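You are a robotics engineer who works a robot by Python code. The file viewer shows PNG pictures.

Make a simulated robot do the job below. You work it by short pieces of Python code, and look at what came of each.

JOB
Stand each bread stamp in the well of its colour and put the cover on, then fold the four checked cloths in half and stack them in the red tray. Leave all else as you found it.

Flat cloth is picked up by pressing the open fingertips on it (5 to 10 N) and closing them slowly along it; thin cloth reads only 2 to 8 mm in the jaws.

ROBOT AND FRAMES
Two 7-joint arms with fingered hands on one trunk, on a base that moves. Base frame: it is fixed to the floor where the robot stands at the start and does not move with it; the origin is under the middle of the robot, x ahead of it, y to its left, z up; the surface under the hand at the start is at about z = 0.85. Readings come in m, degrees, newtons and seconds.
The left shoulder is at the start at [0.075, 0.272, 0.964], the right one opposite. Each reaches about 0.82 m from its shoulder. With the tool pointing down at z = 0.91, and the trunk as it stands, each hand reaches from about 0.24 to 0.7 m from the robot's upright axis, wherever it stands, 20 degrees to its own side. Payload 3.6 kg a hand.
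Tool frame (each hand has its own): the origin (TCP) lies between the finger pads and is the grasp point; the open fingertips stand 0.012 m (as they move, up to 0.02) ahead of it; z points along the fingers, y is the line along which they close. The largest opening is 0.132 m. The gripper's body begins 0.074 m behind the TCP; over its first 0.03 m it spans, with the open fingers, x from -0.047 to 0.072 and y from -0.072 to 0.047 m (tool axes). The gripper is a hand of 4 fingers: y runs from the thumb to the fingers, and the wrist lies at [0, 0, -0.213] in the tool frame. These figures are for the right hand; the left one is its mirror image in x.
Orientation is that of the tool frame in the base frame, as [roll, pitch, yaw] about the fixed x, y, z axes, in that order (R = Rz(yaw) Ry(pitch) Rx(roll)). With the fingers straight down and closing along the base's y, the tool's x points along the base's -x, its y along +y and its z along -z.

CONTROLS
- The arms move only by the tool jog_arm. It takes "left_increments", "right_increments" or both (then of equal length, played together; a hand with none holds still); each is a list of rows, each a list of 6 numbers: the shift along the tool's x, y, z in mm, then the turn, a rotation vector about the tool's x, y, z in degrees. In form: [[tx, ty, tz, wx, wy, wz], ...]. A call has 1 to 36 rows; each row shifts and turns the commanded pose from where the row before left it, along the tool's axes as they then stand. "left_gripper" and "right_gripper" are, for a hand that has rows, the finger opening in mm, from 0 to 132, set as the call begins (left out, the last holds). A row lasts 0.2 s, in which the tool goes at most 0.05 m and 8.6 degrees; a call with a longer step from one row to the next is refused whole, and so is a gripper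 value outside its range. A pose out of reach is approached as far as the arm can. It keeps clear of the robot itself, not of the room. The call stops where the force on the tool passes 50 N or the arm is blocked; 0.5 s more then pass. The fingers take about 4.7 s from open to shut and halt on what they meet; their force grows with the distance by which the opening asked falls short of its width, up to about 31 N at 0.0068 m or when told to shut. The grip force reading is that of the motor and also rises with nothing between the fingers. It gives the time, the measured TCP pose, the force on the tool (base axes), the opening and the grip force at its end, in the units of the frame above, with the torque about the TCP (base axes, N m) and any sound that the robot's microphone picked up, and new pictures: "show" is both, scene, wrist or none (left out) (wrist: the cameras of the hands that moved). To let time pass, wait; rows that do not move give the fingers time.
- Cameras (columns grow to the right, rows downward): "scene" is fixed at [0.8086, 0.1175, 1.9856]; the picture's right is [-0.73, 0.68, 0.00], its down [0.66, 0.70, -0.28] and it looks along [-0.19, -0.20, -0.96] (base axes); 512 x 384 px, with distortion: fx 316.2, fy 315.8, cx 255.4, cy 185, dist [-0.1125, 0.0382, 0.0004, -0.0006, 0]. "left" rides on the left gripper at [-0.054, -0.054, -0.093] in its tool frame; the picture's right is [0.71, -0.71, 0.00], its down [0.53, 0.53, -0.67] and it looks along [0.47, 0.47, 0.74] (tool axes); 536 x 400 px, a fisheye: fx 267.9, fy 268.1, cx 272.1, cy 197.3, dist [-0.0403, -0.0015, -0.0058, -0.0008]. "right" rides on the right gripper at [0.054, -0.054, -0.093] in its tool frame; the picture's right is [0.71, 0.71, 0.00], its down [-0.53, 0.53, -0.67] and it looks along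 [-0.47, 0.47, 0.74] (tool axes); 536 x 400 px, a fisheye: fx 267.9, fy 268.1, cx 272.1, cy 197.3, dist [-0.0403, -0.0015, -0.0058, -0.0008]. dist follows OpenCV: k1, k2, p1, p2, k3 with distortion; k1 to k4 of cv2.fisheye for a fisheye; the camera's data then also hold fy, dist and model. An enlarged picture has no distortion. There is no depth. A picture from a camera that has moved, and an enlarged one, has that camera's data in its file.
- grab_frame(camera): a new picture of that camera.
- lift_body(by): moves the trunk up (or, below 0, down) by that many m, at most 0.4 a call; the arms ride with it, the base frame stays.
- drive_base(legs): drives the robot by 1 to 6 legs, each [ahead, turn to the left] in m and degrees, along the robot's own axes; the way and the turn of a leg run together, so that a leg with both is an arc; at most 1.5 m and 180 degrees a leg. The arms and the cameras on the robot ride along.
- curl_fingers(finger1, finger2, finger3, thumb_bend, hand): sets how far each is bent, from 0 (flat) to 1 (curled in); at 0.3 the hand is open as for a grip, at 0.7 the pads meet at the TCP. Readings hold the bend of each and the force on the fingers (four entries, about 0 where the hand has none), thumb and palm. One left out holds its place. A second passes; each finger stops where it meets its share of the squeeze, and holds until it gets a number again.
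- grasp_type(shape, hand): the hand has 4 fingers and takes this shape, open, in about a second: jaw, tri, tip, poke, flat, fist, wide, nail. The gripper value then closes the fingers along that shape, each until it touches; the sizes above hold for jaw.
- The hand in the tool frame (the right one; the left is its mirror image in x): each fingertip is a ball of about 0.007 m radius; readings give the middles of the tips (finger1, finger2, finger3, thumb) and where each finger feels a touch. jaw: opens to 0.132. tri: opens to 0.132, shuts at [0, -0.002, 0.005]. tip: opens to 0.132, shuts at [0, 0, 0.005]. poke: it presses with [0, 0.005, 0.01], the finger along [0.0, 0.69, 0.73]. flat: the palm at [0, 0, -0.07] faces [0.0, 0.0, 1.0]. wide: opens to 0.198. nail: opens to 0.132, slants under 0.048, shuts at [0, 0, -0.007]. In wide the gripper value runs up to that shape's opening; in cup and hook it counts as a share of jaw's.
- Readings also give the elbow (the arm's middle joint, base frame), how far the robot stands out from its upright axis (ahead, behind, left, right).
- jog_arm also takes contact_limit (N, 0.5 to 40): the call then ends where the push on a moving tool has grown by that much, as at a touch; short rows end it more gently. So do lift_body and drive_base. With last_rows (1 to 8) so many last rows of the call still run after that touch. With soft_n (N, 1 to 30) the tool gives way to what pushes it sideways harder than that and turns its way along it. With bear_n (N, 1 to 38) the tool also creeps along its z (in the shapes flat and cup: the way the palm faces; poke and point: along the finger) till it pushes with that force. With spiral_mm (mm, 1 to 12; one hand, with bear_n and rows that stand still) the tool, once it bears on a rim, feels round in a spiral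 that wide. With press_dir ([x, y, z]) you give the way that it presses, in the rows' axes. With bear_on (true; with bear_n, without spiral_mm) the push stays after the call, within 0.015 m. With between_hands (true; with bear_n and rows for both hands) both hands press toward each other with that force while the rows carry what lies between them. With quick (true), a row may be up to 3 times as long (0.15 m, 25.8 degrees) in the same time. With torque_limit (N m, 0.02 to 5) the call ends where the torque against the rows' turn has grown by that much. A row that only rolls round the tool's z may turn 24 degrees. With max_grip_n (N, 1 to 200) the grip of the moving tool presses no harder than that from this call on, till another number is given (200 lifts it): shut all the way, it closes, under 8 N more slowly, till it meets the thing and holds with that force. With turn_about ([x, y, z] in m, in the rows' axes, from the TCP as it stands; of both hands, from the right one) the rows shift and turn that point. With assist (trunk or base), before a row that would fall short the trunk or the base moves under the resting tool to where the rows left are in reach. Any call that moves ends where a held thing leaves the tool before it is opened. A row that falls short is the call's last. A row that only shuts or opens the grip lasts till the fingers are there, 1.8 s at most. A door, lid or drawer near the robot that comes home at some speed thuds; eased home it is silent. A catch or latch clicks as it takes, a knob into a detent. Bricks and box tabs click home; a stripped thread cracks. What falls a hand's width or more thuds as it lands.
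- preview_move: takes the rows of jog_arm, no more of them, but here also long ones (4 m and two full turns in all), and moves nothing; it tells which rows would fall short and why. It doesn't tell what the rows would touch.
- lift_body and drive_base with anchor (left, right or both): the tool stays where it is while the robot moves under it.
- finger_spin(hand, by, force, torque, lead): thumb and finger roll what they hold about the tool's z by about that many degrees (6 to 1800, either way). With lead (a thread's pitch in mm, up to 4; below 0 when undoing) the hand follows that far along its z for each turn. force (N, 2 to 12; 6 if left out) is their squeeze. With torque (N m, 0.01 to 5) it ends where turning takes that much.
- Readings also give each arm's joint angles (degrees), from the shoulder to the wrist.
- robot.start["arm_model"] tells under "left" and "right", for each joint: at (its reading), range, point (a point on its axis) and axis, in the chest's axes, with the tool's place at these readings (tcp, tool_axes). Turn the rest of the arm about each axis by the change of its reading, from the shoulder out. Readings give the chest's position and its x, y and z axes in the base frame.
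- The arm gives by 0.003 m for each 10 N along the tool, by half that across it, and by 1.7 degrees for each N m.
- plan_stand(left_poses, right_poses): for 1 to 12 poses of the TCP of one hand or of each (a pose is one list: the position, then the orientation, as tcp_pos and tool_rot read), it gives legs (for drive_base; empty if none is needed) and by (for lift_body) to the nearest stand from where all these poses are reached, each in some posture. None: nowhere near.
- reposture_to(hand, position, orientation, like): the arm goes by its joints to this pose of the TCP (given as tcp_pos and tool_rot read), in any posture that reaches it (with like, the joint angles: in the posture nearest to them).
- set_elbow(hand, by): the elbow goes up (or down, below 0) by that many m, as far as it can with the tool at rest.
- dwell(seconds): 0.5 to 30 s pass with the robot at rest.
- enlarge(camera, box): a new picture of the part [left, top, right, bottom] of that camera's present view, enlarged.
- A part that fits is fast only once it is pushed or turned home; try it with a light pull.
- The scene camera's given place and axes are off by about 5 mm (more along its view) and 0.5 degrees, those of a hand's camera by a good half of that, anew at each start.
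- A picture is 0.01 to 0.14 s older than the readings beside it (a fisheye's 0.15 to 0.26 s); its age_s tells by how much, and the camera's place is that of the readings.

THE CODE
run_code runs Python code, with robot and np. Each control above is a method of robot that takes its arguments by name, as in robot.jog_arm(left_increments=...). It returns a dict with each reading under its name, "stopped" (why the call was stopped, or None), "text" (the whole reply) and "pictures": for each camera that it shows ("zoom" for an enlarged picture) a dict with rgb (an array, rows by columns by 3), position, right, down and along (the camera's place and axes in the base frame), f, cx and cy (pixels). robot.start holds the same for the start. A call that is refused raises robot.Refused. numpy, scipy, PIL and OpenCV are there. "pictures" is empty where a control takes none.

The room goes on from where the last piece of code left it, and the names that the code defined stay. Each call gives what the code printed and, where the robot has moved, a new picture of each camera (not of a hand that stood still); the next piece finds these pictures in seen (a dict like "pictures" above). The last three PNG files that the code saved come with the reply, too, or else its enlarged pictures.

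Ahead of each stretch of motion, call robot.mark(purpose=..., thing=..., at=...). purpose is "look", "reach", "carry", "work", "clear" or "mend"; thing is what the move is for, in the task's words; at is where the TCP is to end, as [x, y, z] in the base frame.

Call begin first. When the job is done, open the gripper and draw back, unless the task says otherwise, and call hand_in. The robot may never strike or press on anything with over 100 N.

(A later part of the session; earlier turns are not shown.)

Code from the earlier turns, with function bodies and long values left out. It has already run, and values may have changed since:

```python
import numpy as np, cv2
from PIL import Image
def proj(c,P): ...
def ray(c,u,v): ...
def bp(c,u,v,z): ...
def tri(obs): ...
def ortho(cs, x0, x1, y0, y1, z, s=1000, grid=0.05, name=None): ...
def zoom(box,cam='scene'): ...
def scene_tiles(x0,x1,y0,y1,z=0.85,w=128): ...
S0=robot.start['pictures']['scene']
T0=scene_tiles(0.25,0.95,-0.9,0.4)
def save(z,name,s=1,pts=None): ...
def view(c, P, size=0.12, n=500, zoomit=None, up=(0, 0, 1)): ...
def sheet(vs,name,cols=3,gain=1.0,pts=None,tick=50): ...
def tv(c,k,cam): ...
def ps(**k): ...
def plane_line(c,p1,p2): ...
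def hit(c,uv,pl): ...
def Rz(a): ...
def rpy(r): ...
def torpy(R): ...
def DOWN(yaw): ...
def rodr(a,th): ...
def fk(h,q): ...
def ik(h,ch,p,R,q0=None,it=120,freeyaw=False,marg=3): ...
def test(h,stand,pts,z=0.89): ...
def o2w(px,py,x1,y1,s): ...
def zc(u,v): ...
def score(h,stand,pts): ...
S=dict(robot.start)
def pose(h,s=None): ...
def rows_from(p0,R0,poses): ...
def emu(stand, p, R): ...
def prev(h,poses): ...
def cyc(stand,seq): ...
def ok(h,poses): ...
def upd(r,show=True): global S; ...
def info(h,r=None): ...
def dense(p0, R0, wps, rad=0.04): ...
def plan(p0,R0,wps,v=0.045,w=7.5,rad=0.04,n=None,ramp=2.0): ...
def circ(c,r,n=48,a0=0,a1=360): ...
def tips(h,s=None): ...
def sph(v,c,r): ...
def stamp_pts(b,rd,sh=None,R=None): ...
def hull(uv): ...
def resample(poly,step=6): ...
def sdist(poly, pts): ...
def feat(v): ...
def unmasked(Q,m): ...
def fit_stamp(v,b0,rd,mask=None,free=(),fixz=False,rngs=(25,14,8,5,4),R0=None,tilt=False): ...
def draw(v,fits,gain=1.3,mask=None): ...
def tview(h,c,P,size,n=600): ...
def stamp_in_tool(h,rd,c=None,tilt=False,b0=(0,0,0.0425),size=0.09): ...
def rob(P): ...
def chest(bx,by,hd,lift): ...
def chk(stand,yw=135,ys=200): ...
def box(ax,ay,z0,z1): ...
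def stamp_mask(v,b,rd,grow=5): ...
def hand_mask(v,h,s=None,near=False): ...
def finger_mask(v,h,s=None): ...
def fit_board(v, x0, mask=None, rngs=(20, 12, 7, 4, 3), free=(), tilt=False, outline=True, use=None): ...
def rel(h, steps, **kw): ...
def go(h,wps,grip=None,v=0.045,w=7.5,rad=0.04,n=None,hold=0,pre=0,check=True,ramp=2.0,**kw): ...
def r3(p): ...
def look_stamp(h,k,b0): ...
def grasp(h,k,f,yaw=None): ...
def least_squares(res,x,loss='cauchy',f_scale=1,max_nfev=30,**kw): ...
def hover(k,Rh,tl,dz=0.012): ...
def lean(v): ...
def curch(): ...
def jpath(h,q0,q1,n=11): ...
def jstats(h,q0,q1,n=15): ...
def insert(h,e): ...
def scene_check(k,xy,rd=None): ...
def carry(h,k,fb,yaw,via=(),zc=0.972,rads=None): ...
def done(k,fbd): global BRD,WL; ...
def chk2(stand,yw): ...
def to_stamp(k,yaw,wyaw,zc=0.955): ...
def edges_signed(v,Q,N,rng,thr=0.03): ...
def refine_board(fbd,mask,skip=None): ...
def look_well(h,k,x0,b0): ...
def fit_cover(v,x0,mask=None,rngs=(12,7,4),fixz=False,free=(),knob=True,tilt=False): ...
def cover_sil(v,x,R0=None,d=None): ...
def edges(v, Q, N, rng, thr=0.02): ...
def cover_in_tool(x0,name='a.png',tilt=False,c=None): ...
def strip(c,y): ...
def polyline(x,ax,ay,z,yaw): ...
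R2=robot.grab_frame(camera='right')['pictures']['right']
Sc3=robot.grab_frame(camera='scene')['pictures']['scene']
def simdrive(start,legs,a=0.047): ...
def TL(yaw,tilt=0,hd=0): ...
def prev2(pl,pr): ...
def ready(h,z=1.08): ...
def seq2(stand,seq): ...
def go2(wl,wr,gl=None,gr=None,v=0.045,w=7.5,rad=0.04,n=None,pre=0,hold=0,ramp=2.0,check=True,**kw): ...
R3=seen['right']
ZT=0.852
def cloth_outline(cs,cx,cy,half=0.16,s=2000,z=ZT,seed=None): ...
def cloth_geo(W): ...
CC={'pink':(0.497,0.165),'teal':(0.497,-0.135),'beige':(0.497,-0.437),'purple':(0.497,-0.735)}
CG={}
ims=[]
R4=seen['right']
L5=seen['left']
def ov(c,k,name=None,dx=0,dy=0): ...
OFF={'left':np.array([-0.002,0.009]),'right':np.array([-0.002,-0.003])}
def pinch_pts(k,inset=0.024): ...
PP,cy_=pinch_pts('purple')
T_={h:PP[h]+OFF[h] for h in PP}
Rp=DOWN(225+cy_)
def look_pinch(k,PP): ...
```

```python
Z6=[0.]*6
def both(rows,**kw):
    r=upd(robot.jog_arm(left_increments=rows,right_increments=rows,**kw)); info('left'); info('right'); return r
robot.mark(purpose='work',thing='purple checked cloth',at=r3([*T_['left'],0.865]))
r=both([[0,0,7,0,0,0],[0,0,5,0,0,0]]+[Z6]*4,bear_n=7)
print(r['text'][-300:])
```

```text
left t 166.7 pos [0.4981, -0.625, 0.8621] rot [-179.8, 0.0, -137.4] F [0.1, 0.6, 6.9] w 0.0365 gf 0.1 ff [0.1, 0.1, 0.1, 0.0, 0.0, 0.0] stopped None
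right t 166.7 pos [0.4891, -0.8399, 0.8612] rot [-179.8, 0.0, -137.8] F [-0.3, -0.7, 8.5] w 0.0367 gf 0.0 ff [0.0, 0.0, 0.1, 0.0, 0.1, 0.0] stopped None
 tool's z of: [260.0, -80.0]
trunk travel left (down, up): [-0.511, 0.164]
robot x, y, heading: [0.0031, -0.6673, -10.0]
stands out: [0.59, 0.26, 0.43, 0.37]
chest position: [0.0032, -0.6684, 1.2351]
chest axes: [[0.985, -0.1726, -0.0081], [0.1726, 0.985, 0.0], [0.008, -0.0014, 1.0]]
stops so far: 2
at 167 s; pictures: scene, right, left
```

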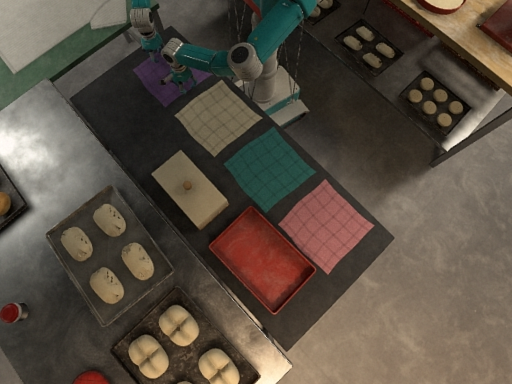

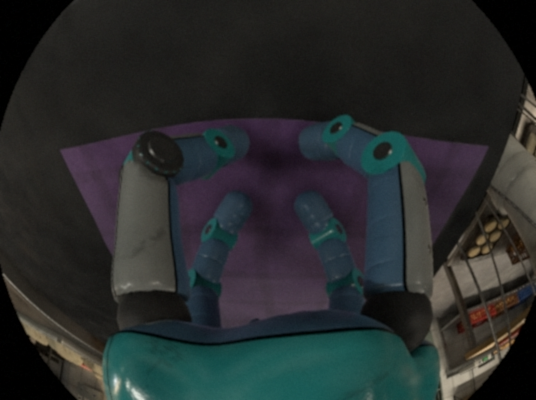

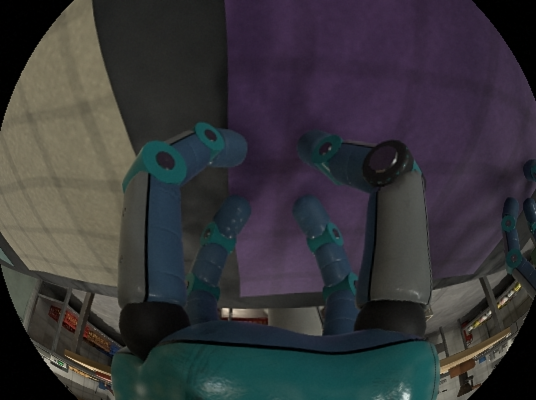

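```python
r=both([Z6]*8,bear_n=7,left_gripper=0,right_gripper=0,max_grip_n=25)
print(S['left_fingertips'],S['right_fingertips'])
def look_hands(P=None,size=0.14,name='a.png',ssize=0.36):
    out=[]
    for h in ('left','right'):
        c=robot.grab_frame(camera=h)['pictures'][h]; p,R=pose(h)
        out.append(tview(h,c,p+R@np.array([0,0,0.02]),size,600))
    pm=(pose('left')[0]+pose('right')[0])/2
    out.append(view(S0,pm if P is None else P,ssize,600,'scene',up=(1,0,0)))
    sheet(out,name,cols=3,gain=1.8)
look_hands()
```

```text
left t 170.6 pos [0.4976, -0.6257, 0.8636] rot [-179.6, -0.2, -137.4] F [0.0, -0.2, 6.8] w 0.0 gf 24.9 ff [0.0, 0.0, 0.1, 0.0, 0.0, 0.0] stopped None
right t 170.6 pos [0.4899, -0.8385, 0.8616] rot [179.9, 0.2, -137.7] F [-0.3, 1.1, 7.3] w 0.0 gf 25.4 ff [0.0, 0.0, 0.0, 0.0, 0.1, 0.0] stopped None
[[-0.0065, 0.0, 0.0019], [-0.0003, 0.0047, 0.0042], [0.0037, -0.0002, 0.0067], [0.0, -0.0049, 0.0062]] [[0.0056, -0.0004, 0.0046], [0.0007, 0.0055, 0.004], [-0.0066, -0.0007, 0.006], [0.0002, -0.0033, 0.0053]]
at 171 s; pictures: scene, right, left, a.png
```

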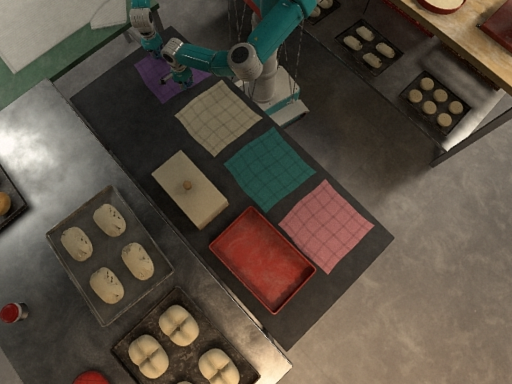

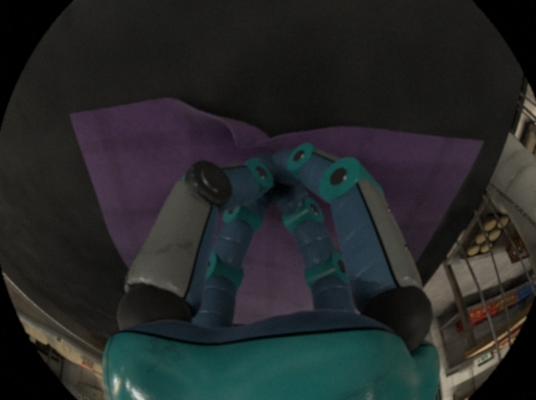

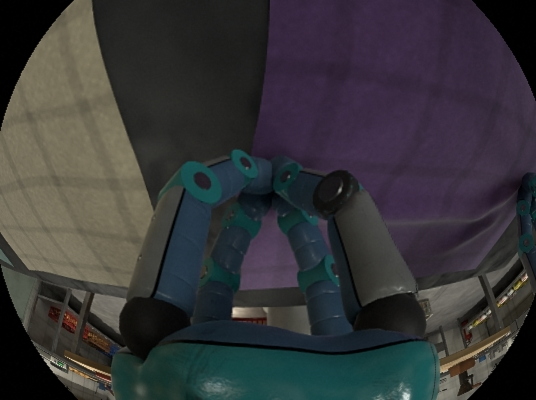

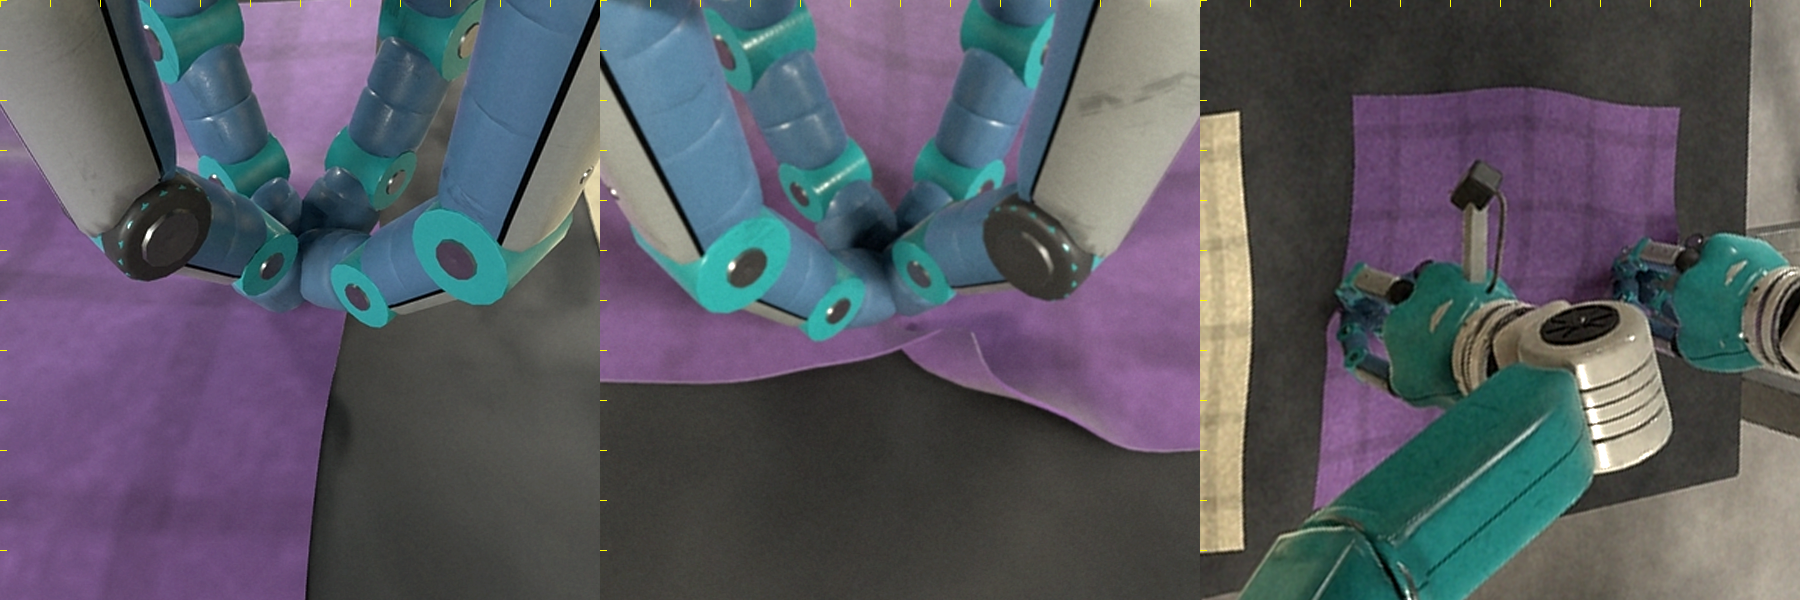

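```python
r=both([[0,0,-4,0,0,0],[0,0,-7,0,0,0],[0,0,-10,0,0,0],[0,0,-11,0,0,0],[0,0,-8,0,0,0]])
look_hands(size=0.25)
```

```text
left t 172.0 pos [0.4979, -0.625, 0.9005] rot [-179.9, -0.2, -137.3] F [-0.1, -0.3, -0.2] w 0.0 gf 2.7 ff [0.0, 0.0, 0.0, 0.0, 0.0, 0.0] stopped None
right t 172.0 pos [0.4888, -0.8402, 0.8978] rot [179.9, -0.1, -137.8] F [-0.1, 0.1, -0.1] w 0.0 gf 25.1 ff [0.0, 0.0, 0.0, 0.1, 0.0, 0.0] stopped None
at 172 s; pictures: scene, right, left, a.png
```

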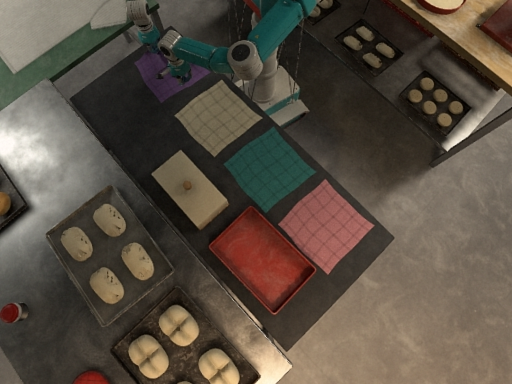

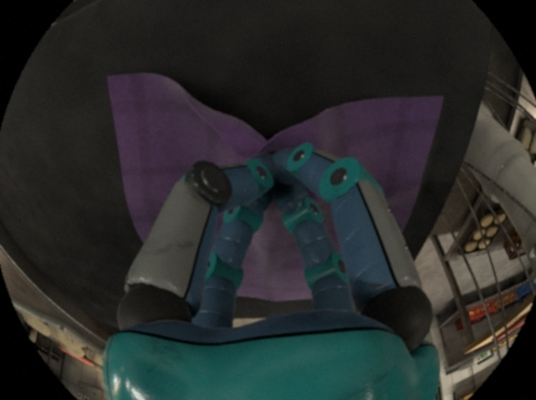

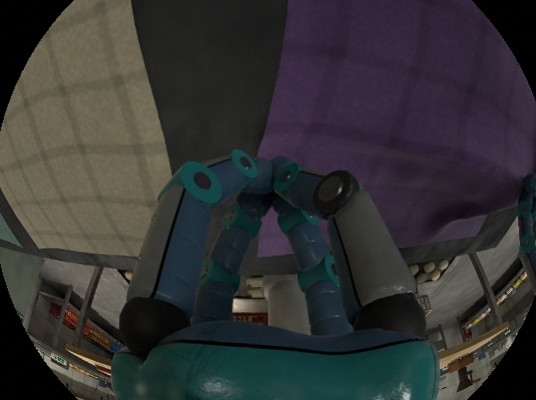

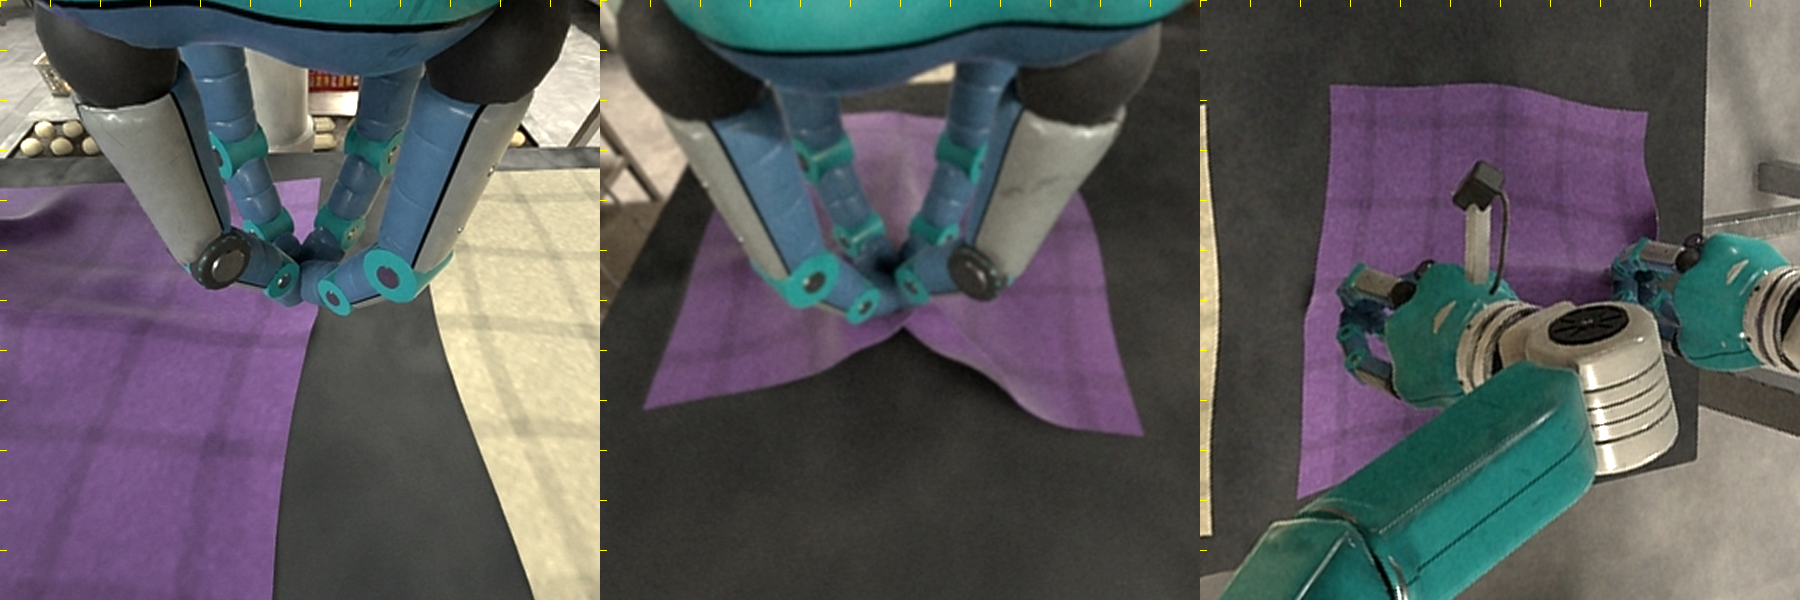

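```python
c=robot.grab_frame(camera='left')['pictures']['left']
cs=[c,zoom([150,0,400,300],'left')]
_=ortho(cs,0.36,0.60,-0.76,-0.56,ZT,s=3500,grid=0.02,name='a.png')
im=np.array(Image.open('a.png')).astype(float); Image.fromarray(np.clip(im*1.7,0,255).astype(np.uint8)).save('a.png')
Tn=scene_tiles(0.35,0.65,-0.9,-0.58,w=100)
_=ortho(Tn,0.34,0.66,-0.9,-0.57,ZT,s=2500,grid=0.02,name='b.png')
```

```text
at 172 s; pictures: a.png, b.png
```

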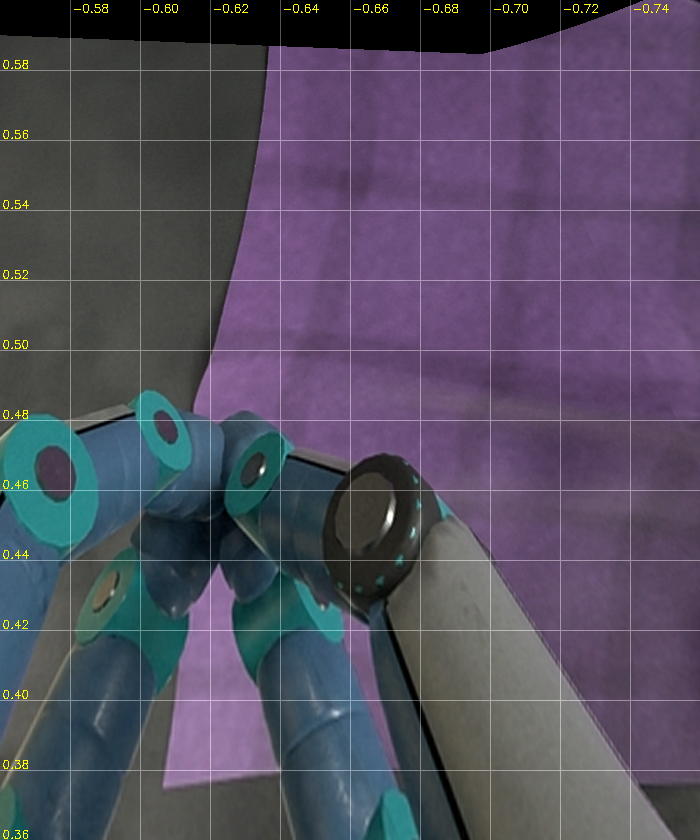

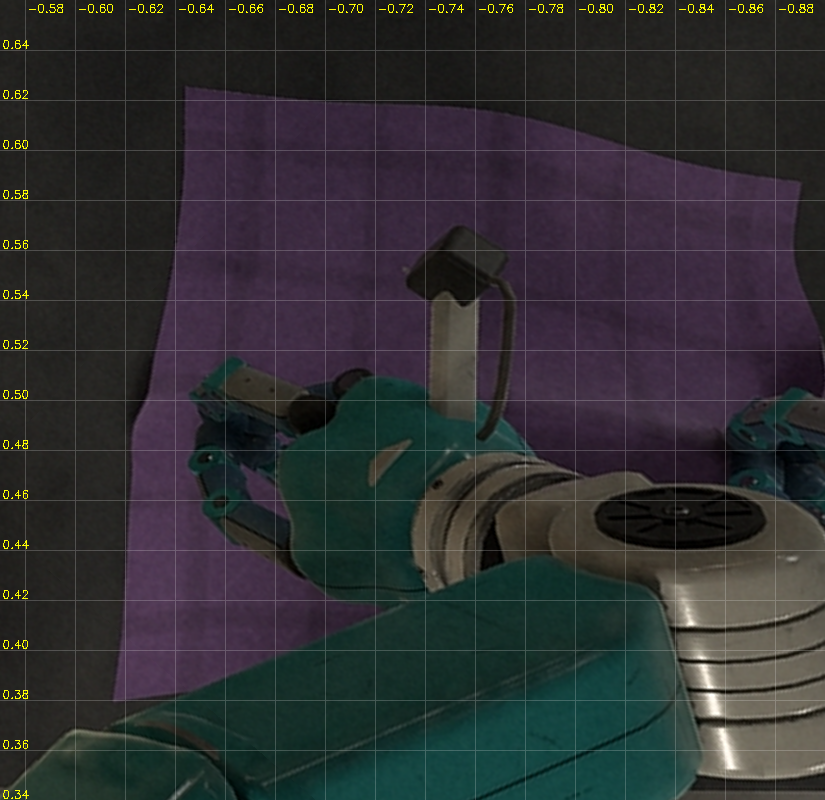

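```python
robot.mark(purpose='mend',thing='purple checked cloth',at=[0.496,-0.652,0.863])
pL,RL=pose('left'); pR,RR=pose('right')
go2([([0.496,-0.652,0.892],RL),([0.496,-0.652,0.873],RL)],[(pR+[0,0.012,-0.008],RR)],gl=36,n=6,rad=0.012,ramp=1.5)
r=upd(robot.jog_arm(left_increments=[[0,0,4,0,0,0]]+[Z6]*4,bear_n=7)); info('left')
look_hands(size=0.16,name='b.png')
r=upd(robot.jog_arm(left_increments=[Z6]*7,bear_n=7,left_gripper=0,max_grip_n=25)); info('left'); print(S['left_fingertips'])
look_hands(size=0.16)
```

```text
left t 173.7 pos [0.4955, -0.6511, 0.8723] rot [-179.9, -0.2, -137.4] F [0.0, -0.5, 0.1] w 0.0383 gf 0.1 ff [0.0, 0.0, 0.0, 0.1, 0.0, 0.1] stopped None
right t 173.7 pos [0.489, -0.8277, 0.8895] rot [179.9, -0.1, -137.7] F [0.0, -0.1, -0.5] w 0.0 gf 25.3 ff [0.0, 0.0, 0.0, 0.0, 0.1, 0.0] stopped None
left t 175.1 pos [0.4962, -0.6519, 0.8624] rot [-179.8, 0.0, -137.4] F [-0.3, 1.0, 8.2] w 0.0375 gf 0.2 ff [0.0, 0.0, 0.0, 0.0, 0.1, 0.1] stopped None
left t 178.3 pos [0.4966, -0.6526, 0.8633] rot [-179.6, -0.1, -137.5] F [0.2, -0.8, 6.8] w 0.0 gf 25.4 ff [0.0, 0.0, 0.0, 0.1, 0.0, 0.1] stopped None
[[-0.0086, 0.0001, 0.0063], [0.0, 0.0084, 0.0058], [0.0079, -0.0003, 0.0061], [0.0002, -0.0068, 0.0054]]
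at 178 s; pictures: scene, right, left, b.png, a.png
```

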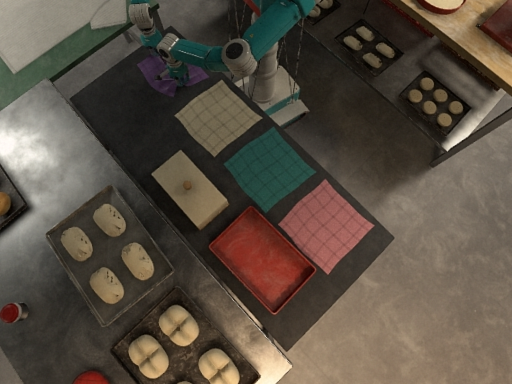

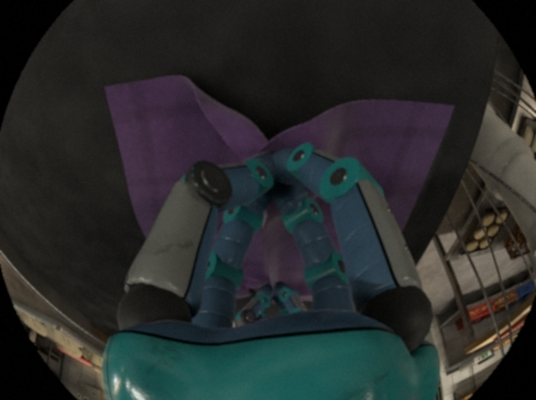

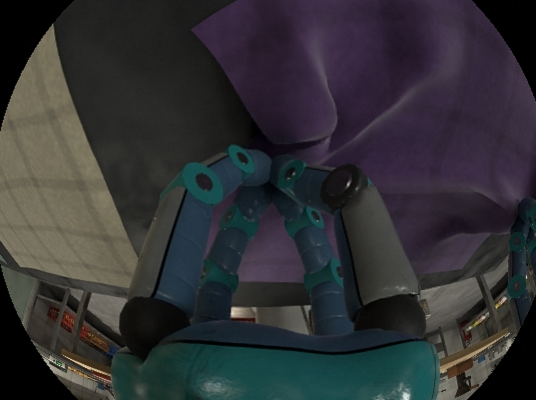

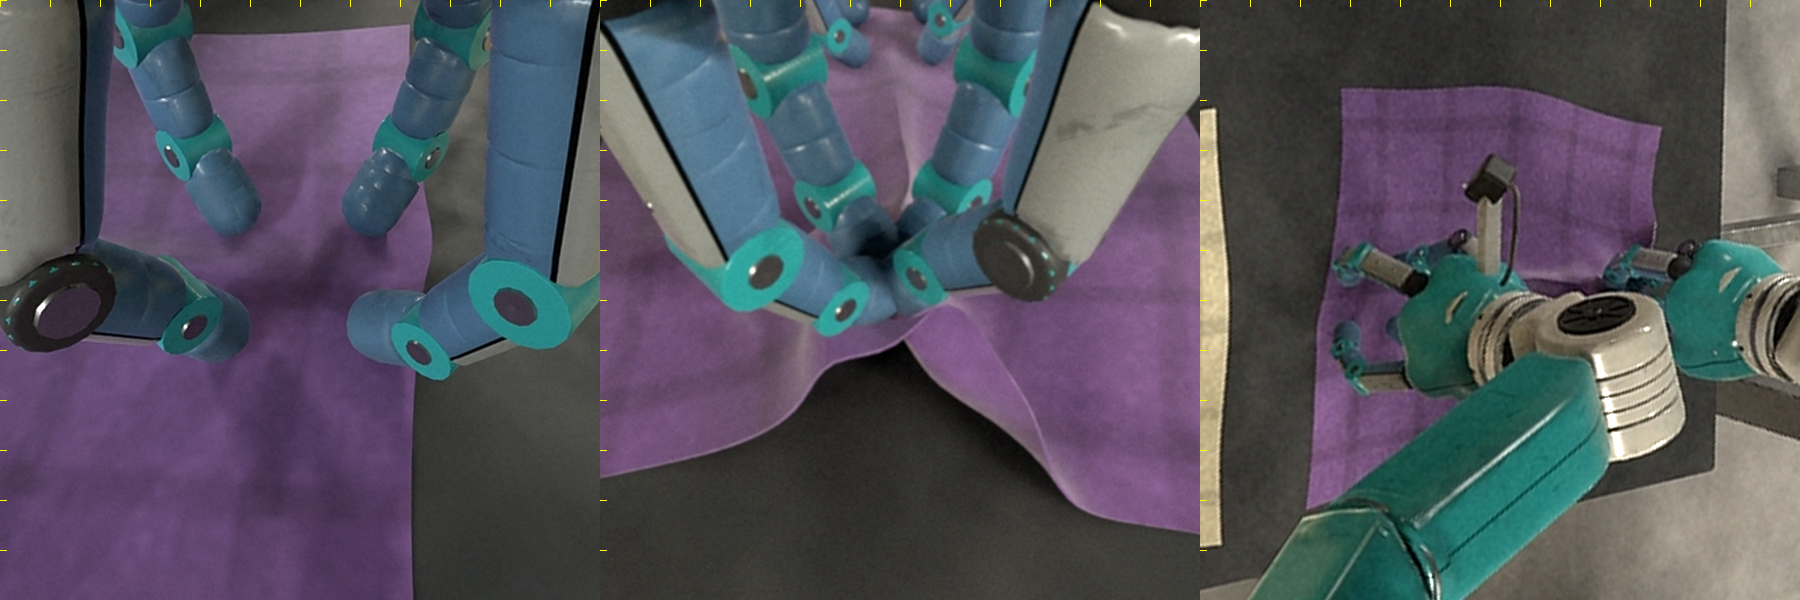

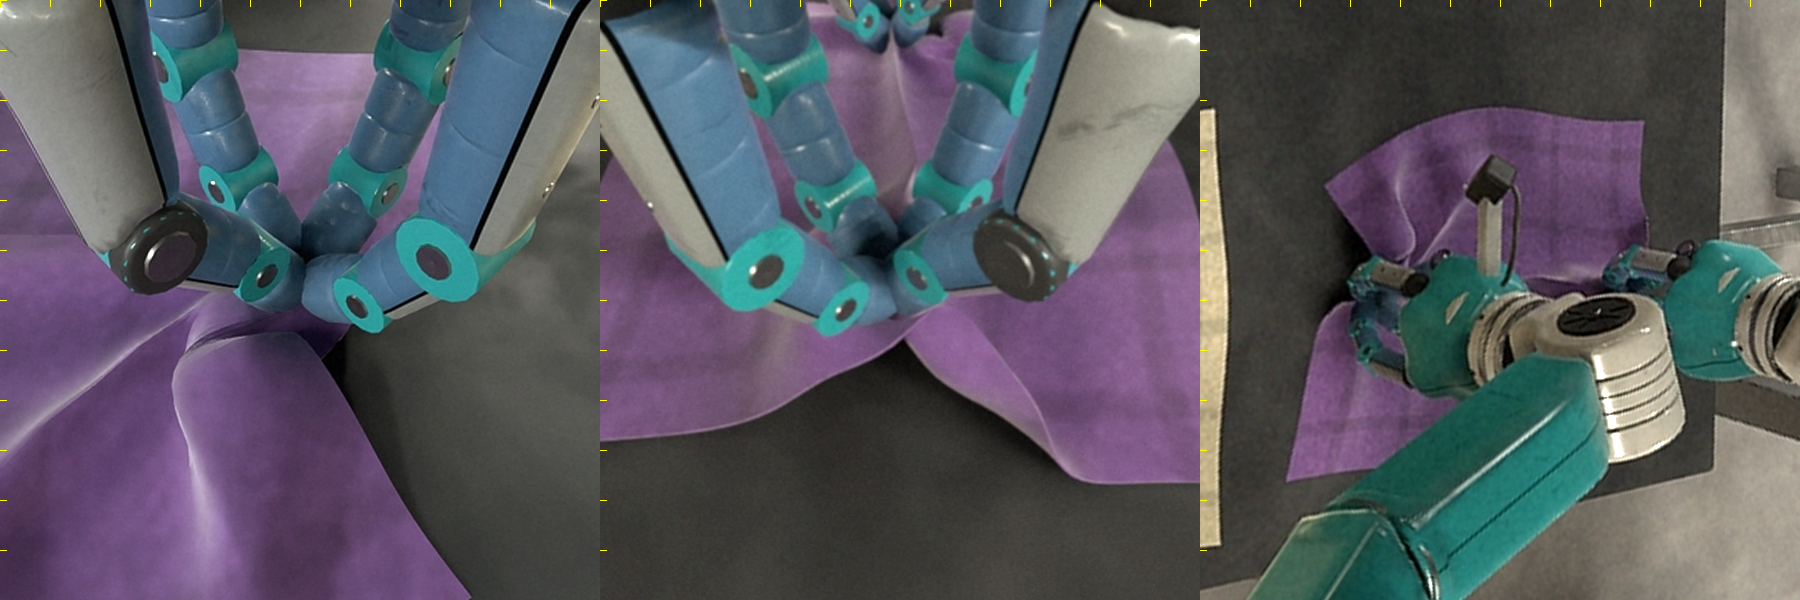

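```python
pL,RL=pose('left'); pR,RR=pose('right')
robot.mark(purpose='work',thing='purple checked cloth',at=[0.496,-0.65,1.06])
go2([([pL[0],pL[1],0.90],RL),([pL[0],pL[1]+0.002,1.06],RL)],[([pR[0],pR[1],0.905],RR),([pR[0],pR[1]-0.003,1.06],RR)],v=0.022,ramp=3,rad=0.02)
def look_hang(name='a.png'):
    out=[]; pm=(pose('left')[0]+pose('right')[0])/2-[0,0,0.07]
    for h in ('left','right'):
        c=robot.grab_frame(camera=h)['pictures'][h]; p,R=pose(h)
        out.append(view(c,(pm+p-[0,0,0.07])/2,0.34,640,h,up=(0,0,1)))
    out.append(view(S0,pm,0.36,640,'scene',up=(0,0,1)))
    sheet(out,name,cols=3,gain=1.8)
look_hang()
```

```text
left t 181.1 pos [0.4967, -0.6511, 1.0574] rot [-179.8, -0.1, -137.2] F [0.0, -0.4, -0.1] w 0.0 gf 25.1 ff [0.0, 0.0, 0.0, 0.0, 0.1, 0.1] stopped None
right t 181.1 pos [0.489, -0.8299, 1.0602] rot [-179.9, 0.0, -137.6] F [-0.2, 0.2, -0.5] w 0.0 gf 25.3 ff [0.0, 0.1, 0.1, 0.0, 0.0, 0.0] stopped None
at 182 s; pictures: scene, right, left, a.png
```

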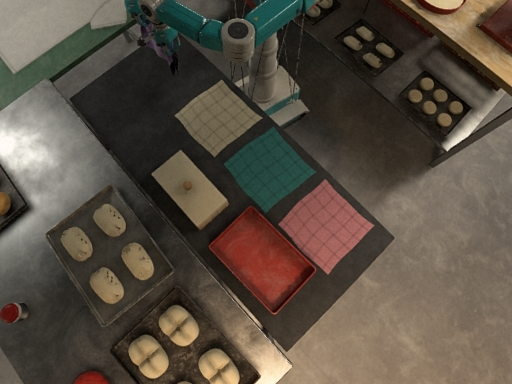

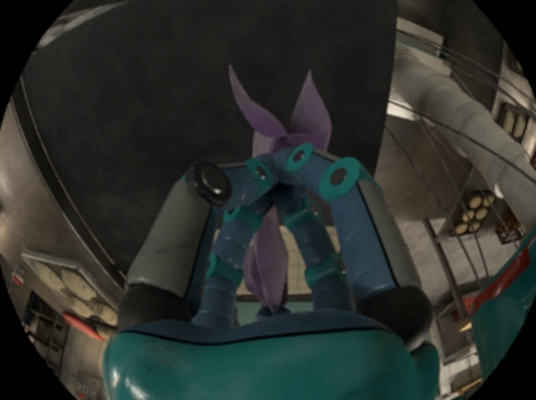

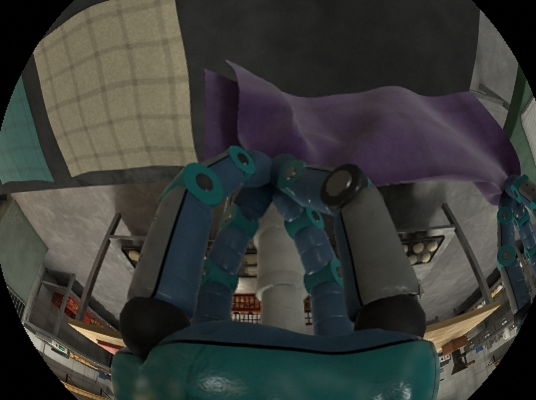

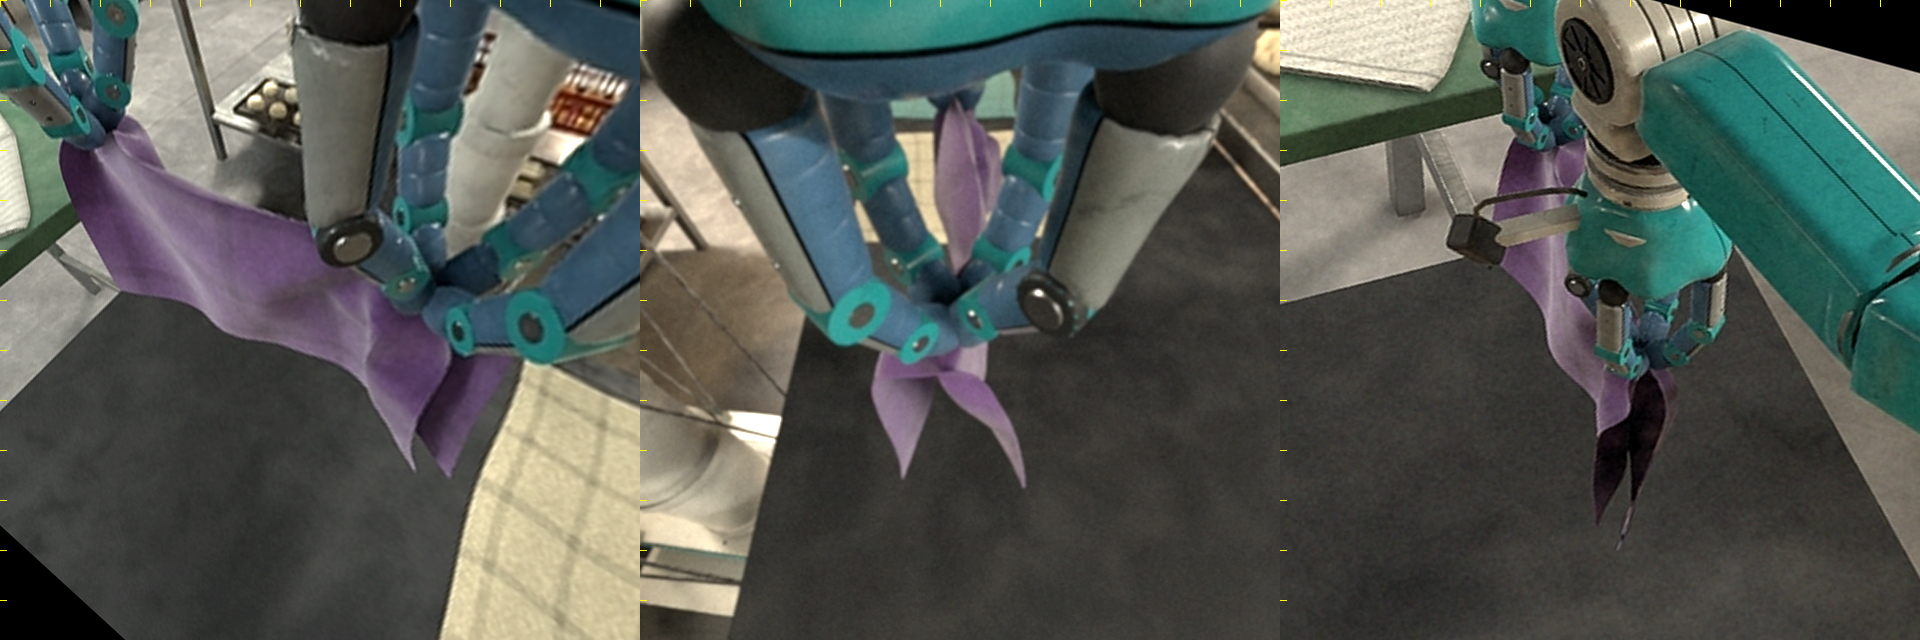

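```python
def look_hang(name='a.png'):
    out=[]; pm=(pose('left')[0]+pose('right')[0])/2-[0,0,0.07]
    for h in ('left','right'):
        c=robot.grab_frame(camera=h)['pictures'][h]; p,R=pose(h)
        out.append(view(c,(pm+p-[0,0,0.07])/2,0.34,640,h,up=(0,0,1)))
    out.append(view(S0,pm,0.36,640,'scene',up=(0,0,1)))
    sheet(out,name,cols=3,gain=1.8); return out
HV=look_hang()
def shifted(v,d): w=dict(v); w['position']=np.array(v['position'])+np.r_[d,0]; return w
sv=shifted(HV[2],OFF['left'])
print('far left',*tri([(HV[0],414,469),(sv,317,524)]),'near left',*tri([(HV[0],450,478),(sv,338,549)]))
rv=shifted(HV[1],OFF['left']-OFF['right'])
print('far right',*tri([(HV[0],120,290),(rv,384,486)]))
# tray
Tt=scene_tiles(0.62,0.88,-0.1,0.28,w=100)
_=ortho(Tt,0.62,0.88,-0.15,0.29,0.895,s=2500,grid=0.02,name='b.png')
cur=tuple(S['robot x, y, heading']); print(cur)
for a_ in (0.02,0.047):
    simdrive(cur,[[-0.12,-66],[-0.52,-8],[0.0,40],[0.10,44],[0.13,0]],a=a_)
```

```text
far left [ 0.53350506 -0.61976258  0.95609781] [0.0001 0.0001] near left [ 0.52828234 -0.60156232  0.9540208 ] [0.0002 0.0002]
far right [ 0.51963278 -0.8464762   0.94117959] [0.0012 0.0012]
(0.0031, -0.6672, -10.1)
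  leg -0.12 -66 -> -0.065 -0.574 -76.1 max x 0.301 min x -0.385
  leg -0.52 -8 -> -0.151 -0.061 -84.1 max x 0.301 min x -0.401
  leg 0.0 40 -> -0.164 -0.067 -44.1 max x 0.301 min x -0.5
  leg 0.1 44 -> -0.079 -0.118 -0.1 max x 0.301 min x -0.5
  leg 0.13 0 -> 0.051 -0.118 -0.1 max x 0.301 min x -0.5
  leg -0.12 -66 -> -0.045 -0.552 -76.1 max x 0.304 min x -0.376
  leg -0.52 -8 -> -0.128 -0.039 -84.1 max x 0.304 min x -0.377
  leg 0.0 40 -> -0.157 -0.053 -44.1 max x 0.304 min x -0.493
  leg 0.1 44 -> -0.079 -0.123 -0.1 max x 0.304 min x -0.493
  leg 0.13 0 -> 0.051 -0.123 -0.1 max x 0.304 min x -0.493
at 182 s; pictures: a.png, b.png
```

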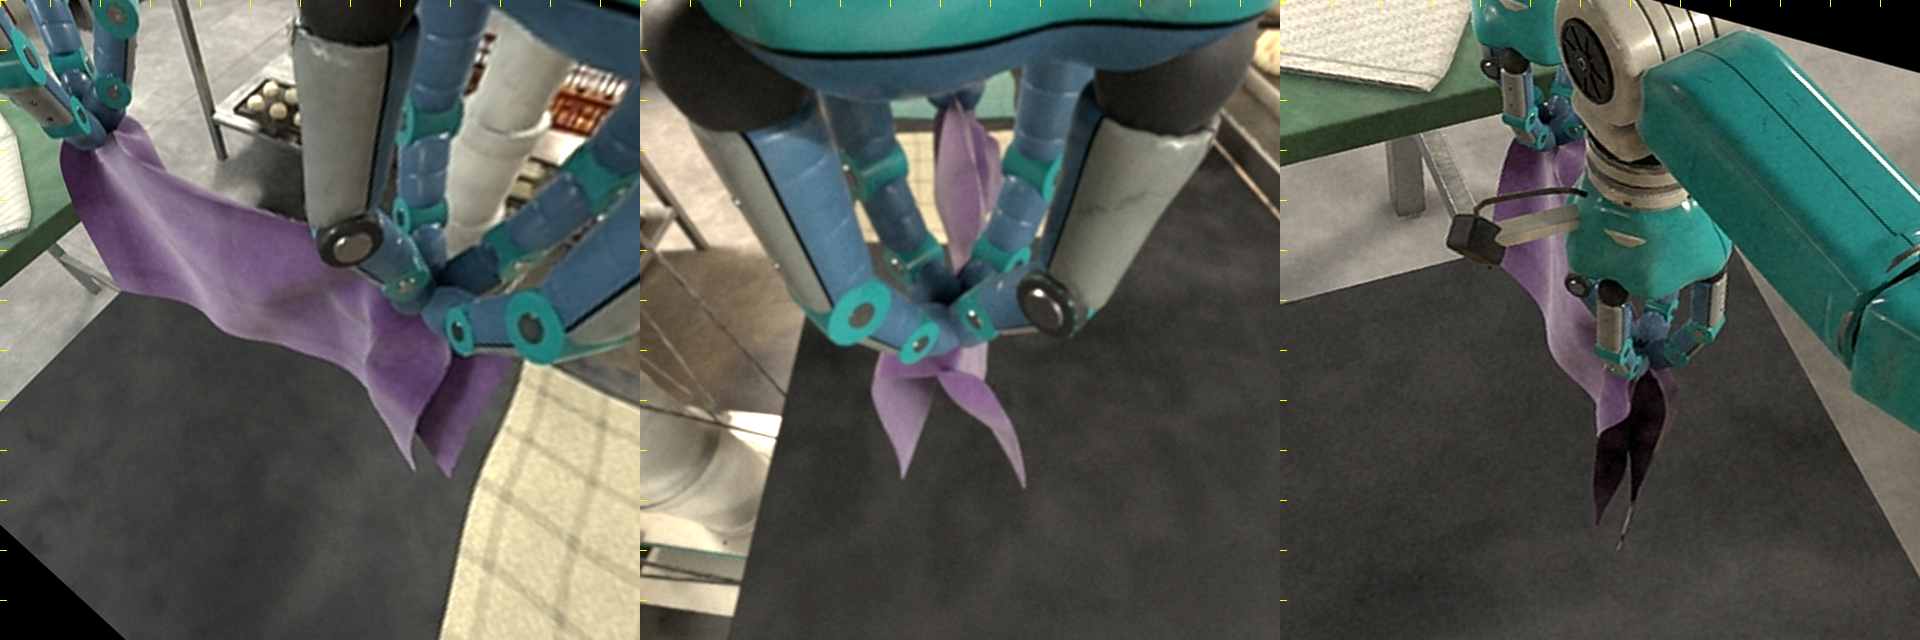

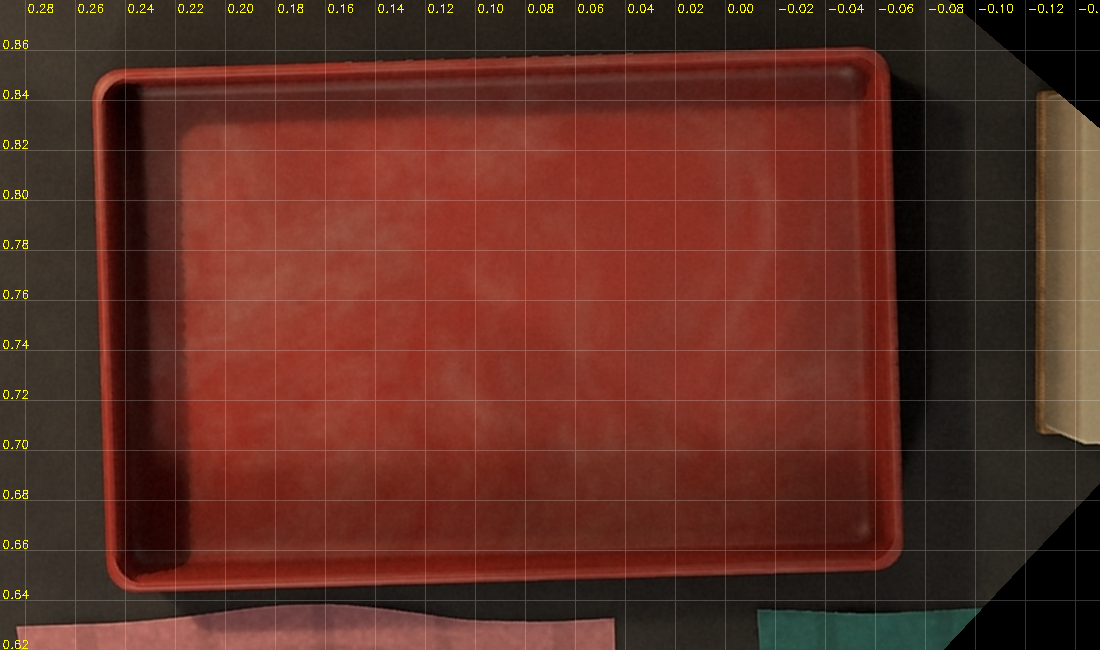

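```python
Pg,res=tri([(R3,221,94),(Sc3,159,4)]); print('green table corner',Pg,res)
Pg2,res=tri([(R3,221,94),(R2,268,218)]); print(Pg2,res)
legs=[[-0.10,-77],[-0.68,0],[0.05,87]]
for a_ in (0.02,0.047): simdrive(cur,legs,a=a_)
assert max(Pg[2],Pg2[2])<0.92
robot.mark(purpose='carry',thing='purple checked cloth',at=[0.715,0.19,0.872])
r=upd(robot.drive_base(legs=legs)); print(r['text'][-330:]); info('left'); info('right')
```

```text
green table corner [ 0.29503508 -1.09934675  0.83546766] [0.0026 0.0026]
[ 0.29392077 -1.09834309  0.82405399] [0.0034 0.0034]
  leg -0.1 -77 -> -0.039 -0.581 -87.1 max x 0.311 min x -0.367
  leg -0.68 0 -> -0.074 0.098 -87.1 max x 0.311 min x -0.367
  leg 0.05 87 -> -0.06 0.047 -0.1 max x 0.311 min x -0.413
  leg -0.1 -77 -> -0.014 -0.559 -87.1 max x 0.315 min x -0.359
  leg -0.68 0 -> -0.049 0.12 -87.1 max x 0.315 min x -0.359
  leg 0.05 87 -> -0.06 0.042 -0.1 max x 0.315 min x -0.407
99.1, -85.3, -79.4]
right_elbow: [0.2878, -0.323, 1.2952]
trunk travel left (down, up): [-0.511, 0.165]
robot x, y, heading: [-0.05, 0.0097, -2.5]
stands out: [0.59, 0.26, 0.42, 0.38]
chest position: [-0.045, 0.0093, 1.2337]
chest axes: [[0.999, -0.0447, -0.0088], [0.0447, 0.999, -0.0001], [0.0088, -0.0003, 1.0]]
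stops so far: 2
left t 193.3 pos [0.4404, 0.0911, 1.0573] rot [179.9, 0.0, -129.9] F [0.1, -0.2, -0.1] w 0.0 gf 25.2 ff [0.1, 0.0, 0.1, 0.1, 0.1, 0.0] stopped None
right t 193.3 pos [0.4559, -0.0872, 1.0608] rot [-179.9, 0.0, -130.1] F [-0.4, -0.1, -0.2] w 0.0 gf 3.7 ff [0.0, 0.0, 0.0, 0.0, 0.0, 0.0] stopped None
at 194 s; pictures: scene, right, left
```

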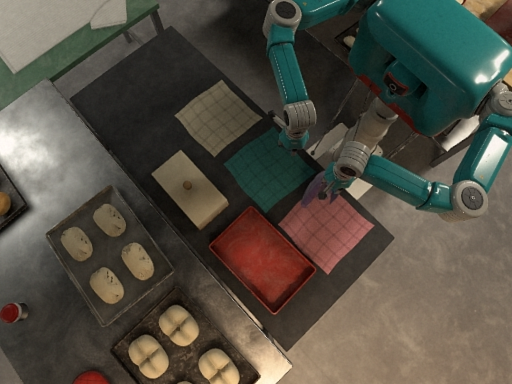

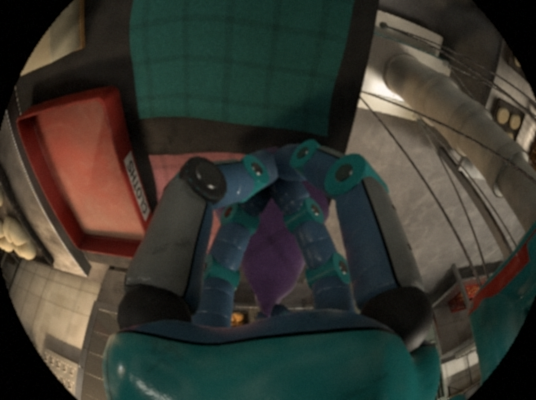

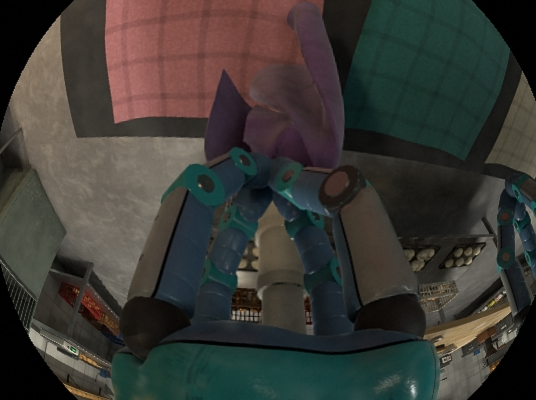

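```python
print(r['text'][:1500])
cL=seen['left']; cR_=seen['right']; pL,RL=pose('left')
P=[0.46,0.08,0.95]
HV=[view(cL,P,0.34,700,'left',up=(0,1,0)),view(cR_,P,0.34,700,'right'),view(S0,P,0.34,700,'scene')]
sheet(HV,'a.png',cols=3,gain=1.7)
Tn=scene_tiles(0.33,0.66,-0.9,0.32)
_=ortho(Tn,0.33,0.66,-0.92,0.34,ZT,s=1200,grid=0.05,name='b.png')
```

```text
t: 193.3
left_tcp_pos: [0.4404, 0.0911, 1.0573]
left_tool_rot: [179.9, 0.0, -129.9]
left_ft_force: [0.1, -0.2, -0.1]
left_wrist_torque: [0.03, 0.01, -0.07]
left_grip_width: 0.0
left_grip_force: 25.2
left_shape: jaw
left_bend: [0.7, 0.69, 0.68, 0.7]
left_finger forces: [0.1, 0.0, 0.1, 0.1, 0.1, 0.0]
left_fingertips: [[-0.0071, -0.0003, 0.0045], [0.0003, 0.0081, 0.0049], [0.0079, -0.0003, 0.0061], [0.0003, -0.0052, 0.0043]]
left_joint angles: [85.1, 36.7, -69.4, 87.2, -89.3, 92.7, 29.9]
left_elbow: [0.3129, 0.3511, 1.2579]
right_tcp_pos: [0.4559, -0.0872, 1.0608]
right_tool_rot: [-179.9, 0.0, -130.1]
right_ft_force: [-0.4, -0.1, -0.2]
right_wrist_torque: [0.02, -0.04, 0.0]
right_grip_width: 0.0
right_grip_force: 3.7
right_shape: jaw
right_bend: [0.69, 0.7, 0.68, 0.7]
right_finger forces: [0.0, 0.0, 0.0, 0.0, 0.0, 0.0]
right_fingertips: [[0.0096, 0.0, 0.0059], [-0.0008, 0.0064, 0.0052], [-0.0085, -0.0002, 0.0065], [0.0005, -0.0062, 0.0057]]
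right_joint angles: [94.3, 31.9, -81.0, 76.7, 99.1, -85.3, -79.4]
right_elbow: [0.2878, -0.323, 1.2952]
trunk travel left (down, up): [-0.511, 0.165]
robot x, y, heading: [-0.05, 0.0097, -2.5]
stands out: [0.59, 0.26, 0.42, 0.38]
chest position: [-0.045, 0.0093, 1.2337]
chest axes: [[0.999, -0.0447, -0.0088], [0.0447, 0.999, -0.0001], [0.0088, -0.0003, 1.0]]
stops so far: 2
at 195 s; pictures: b.png
```

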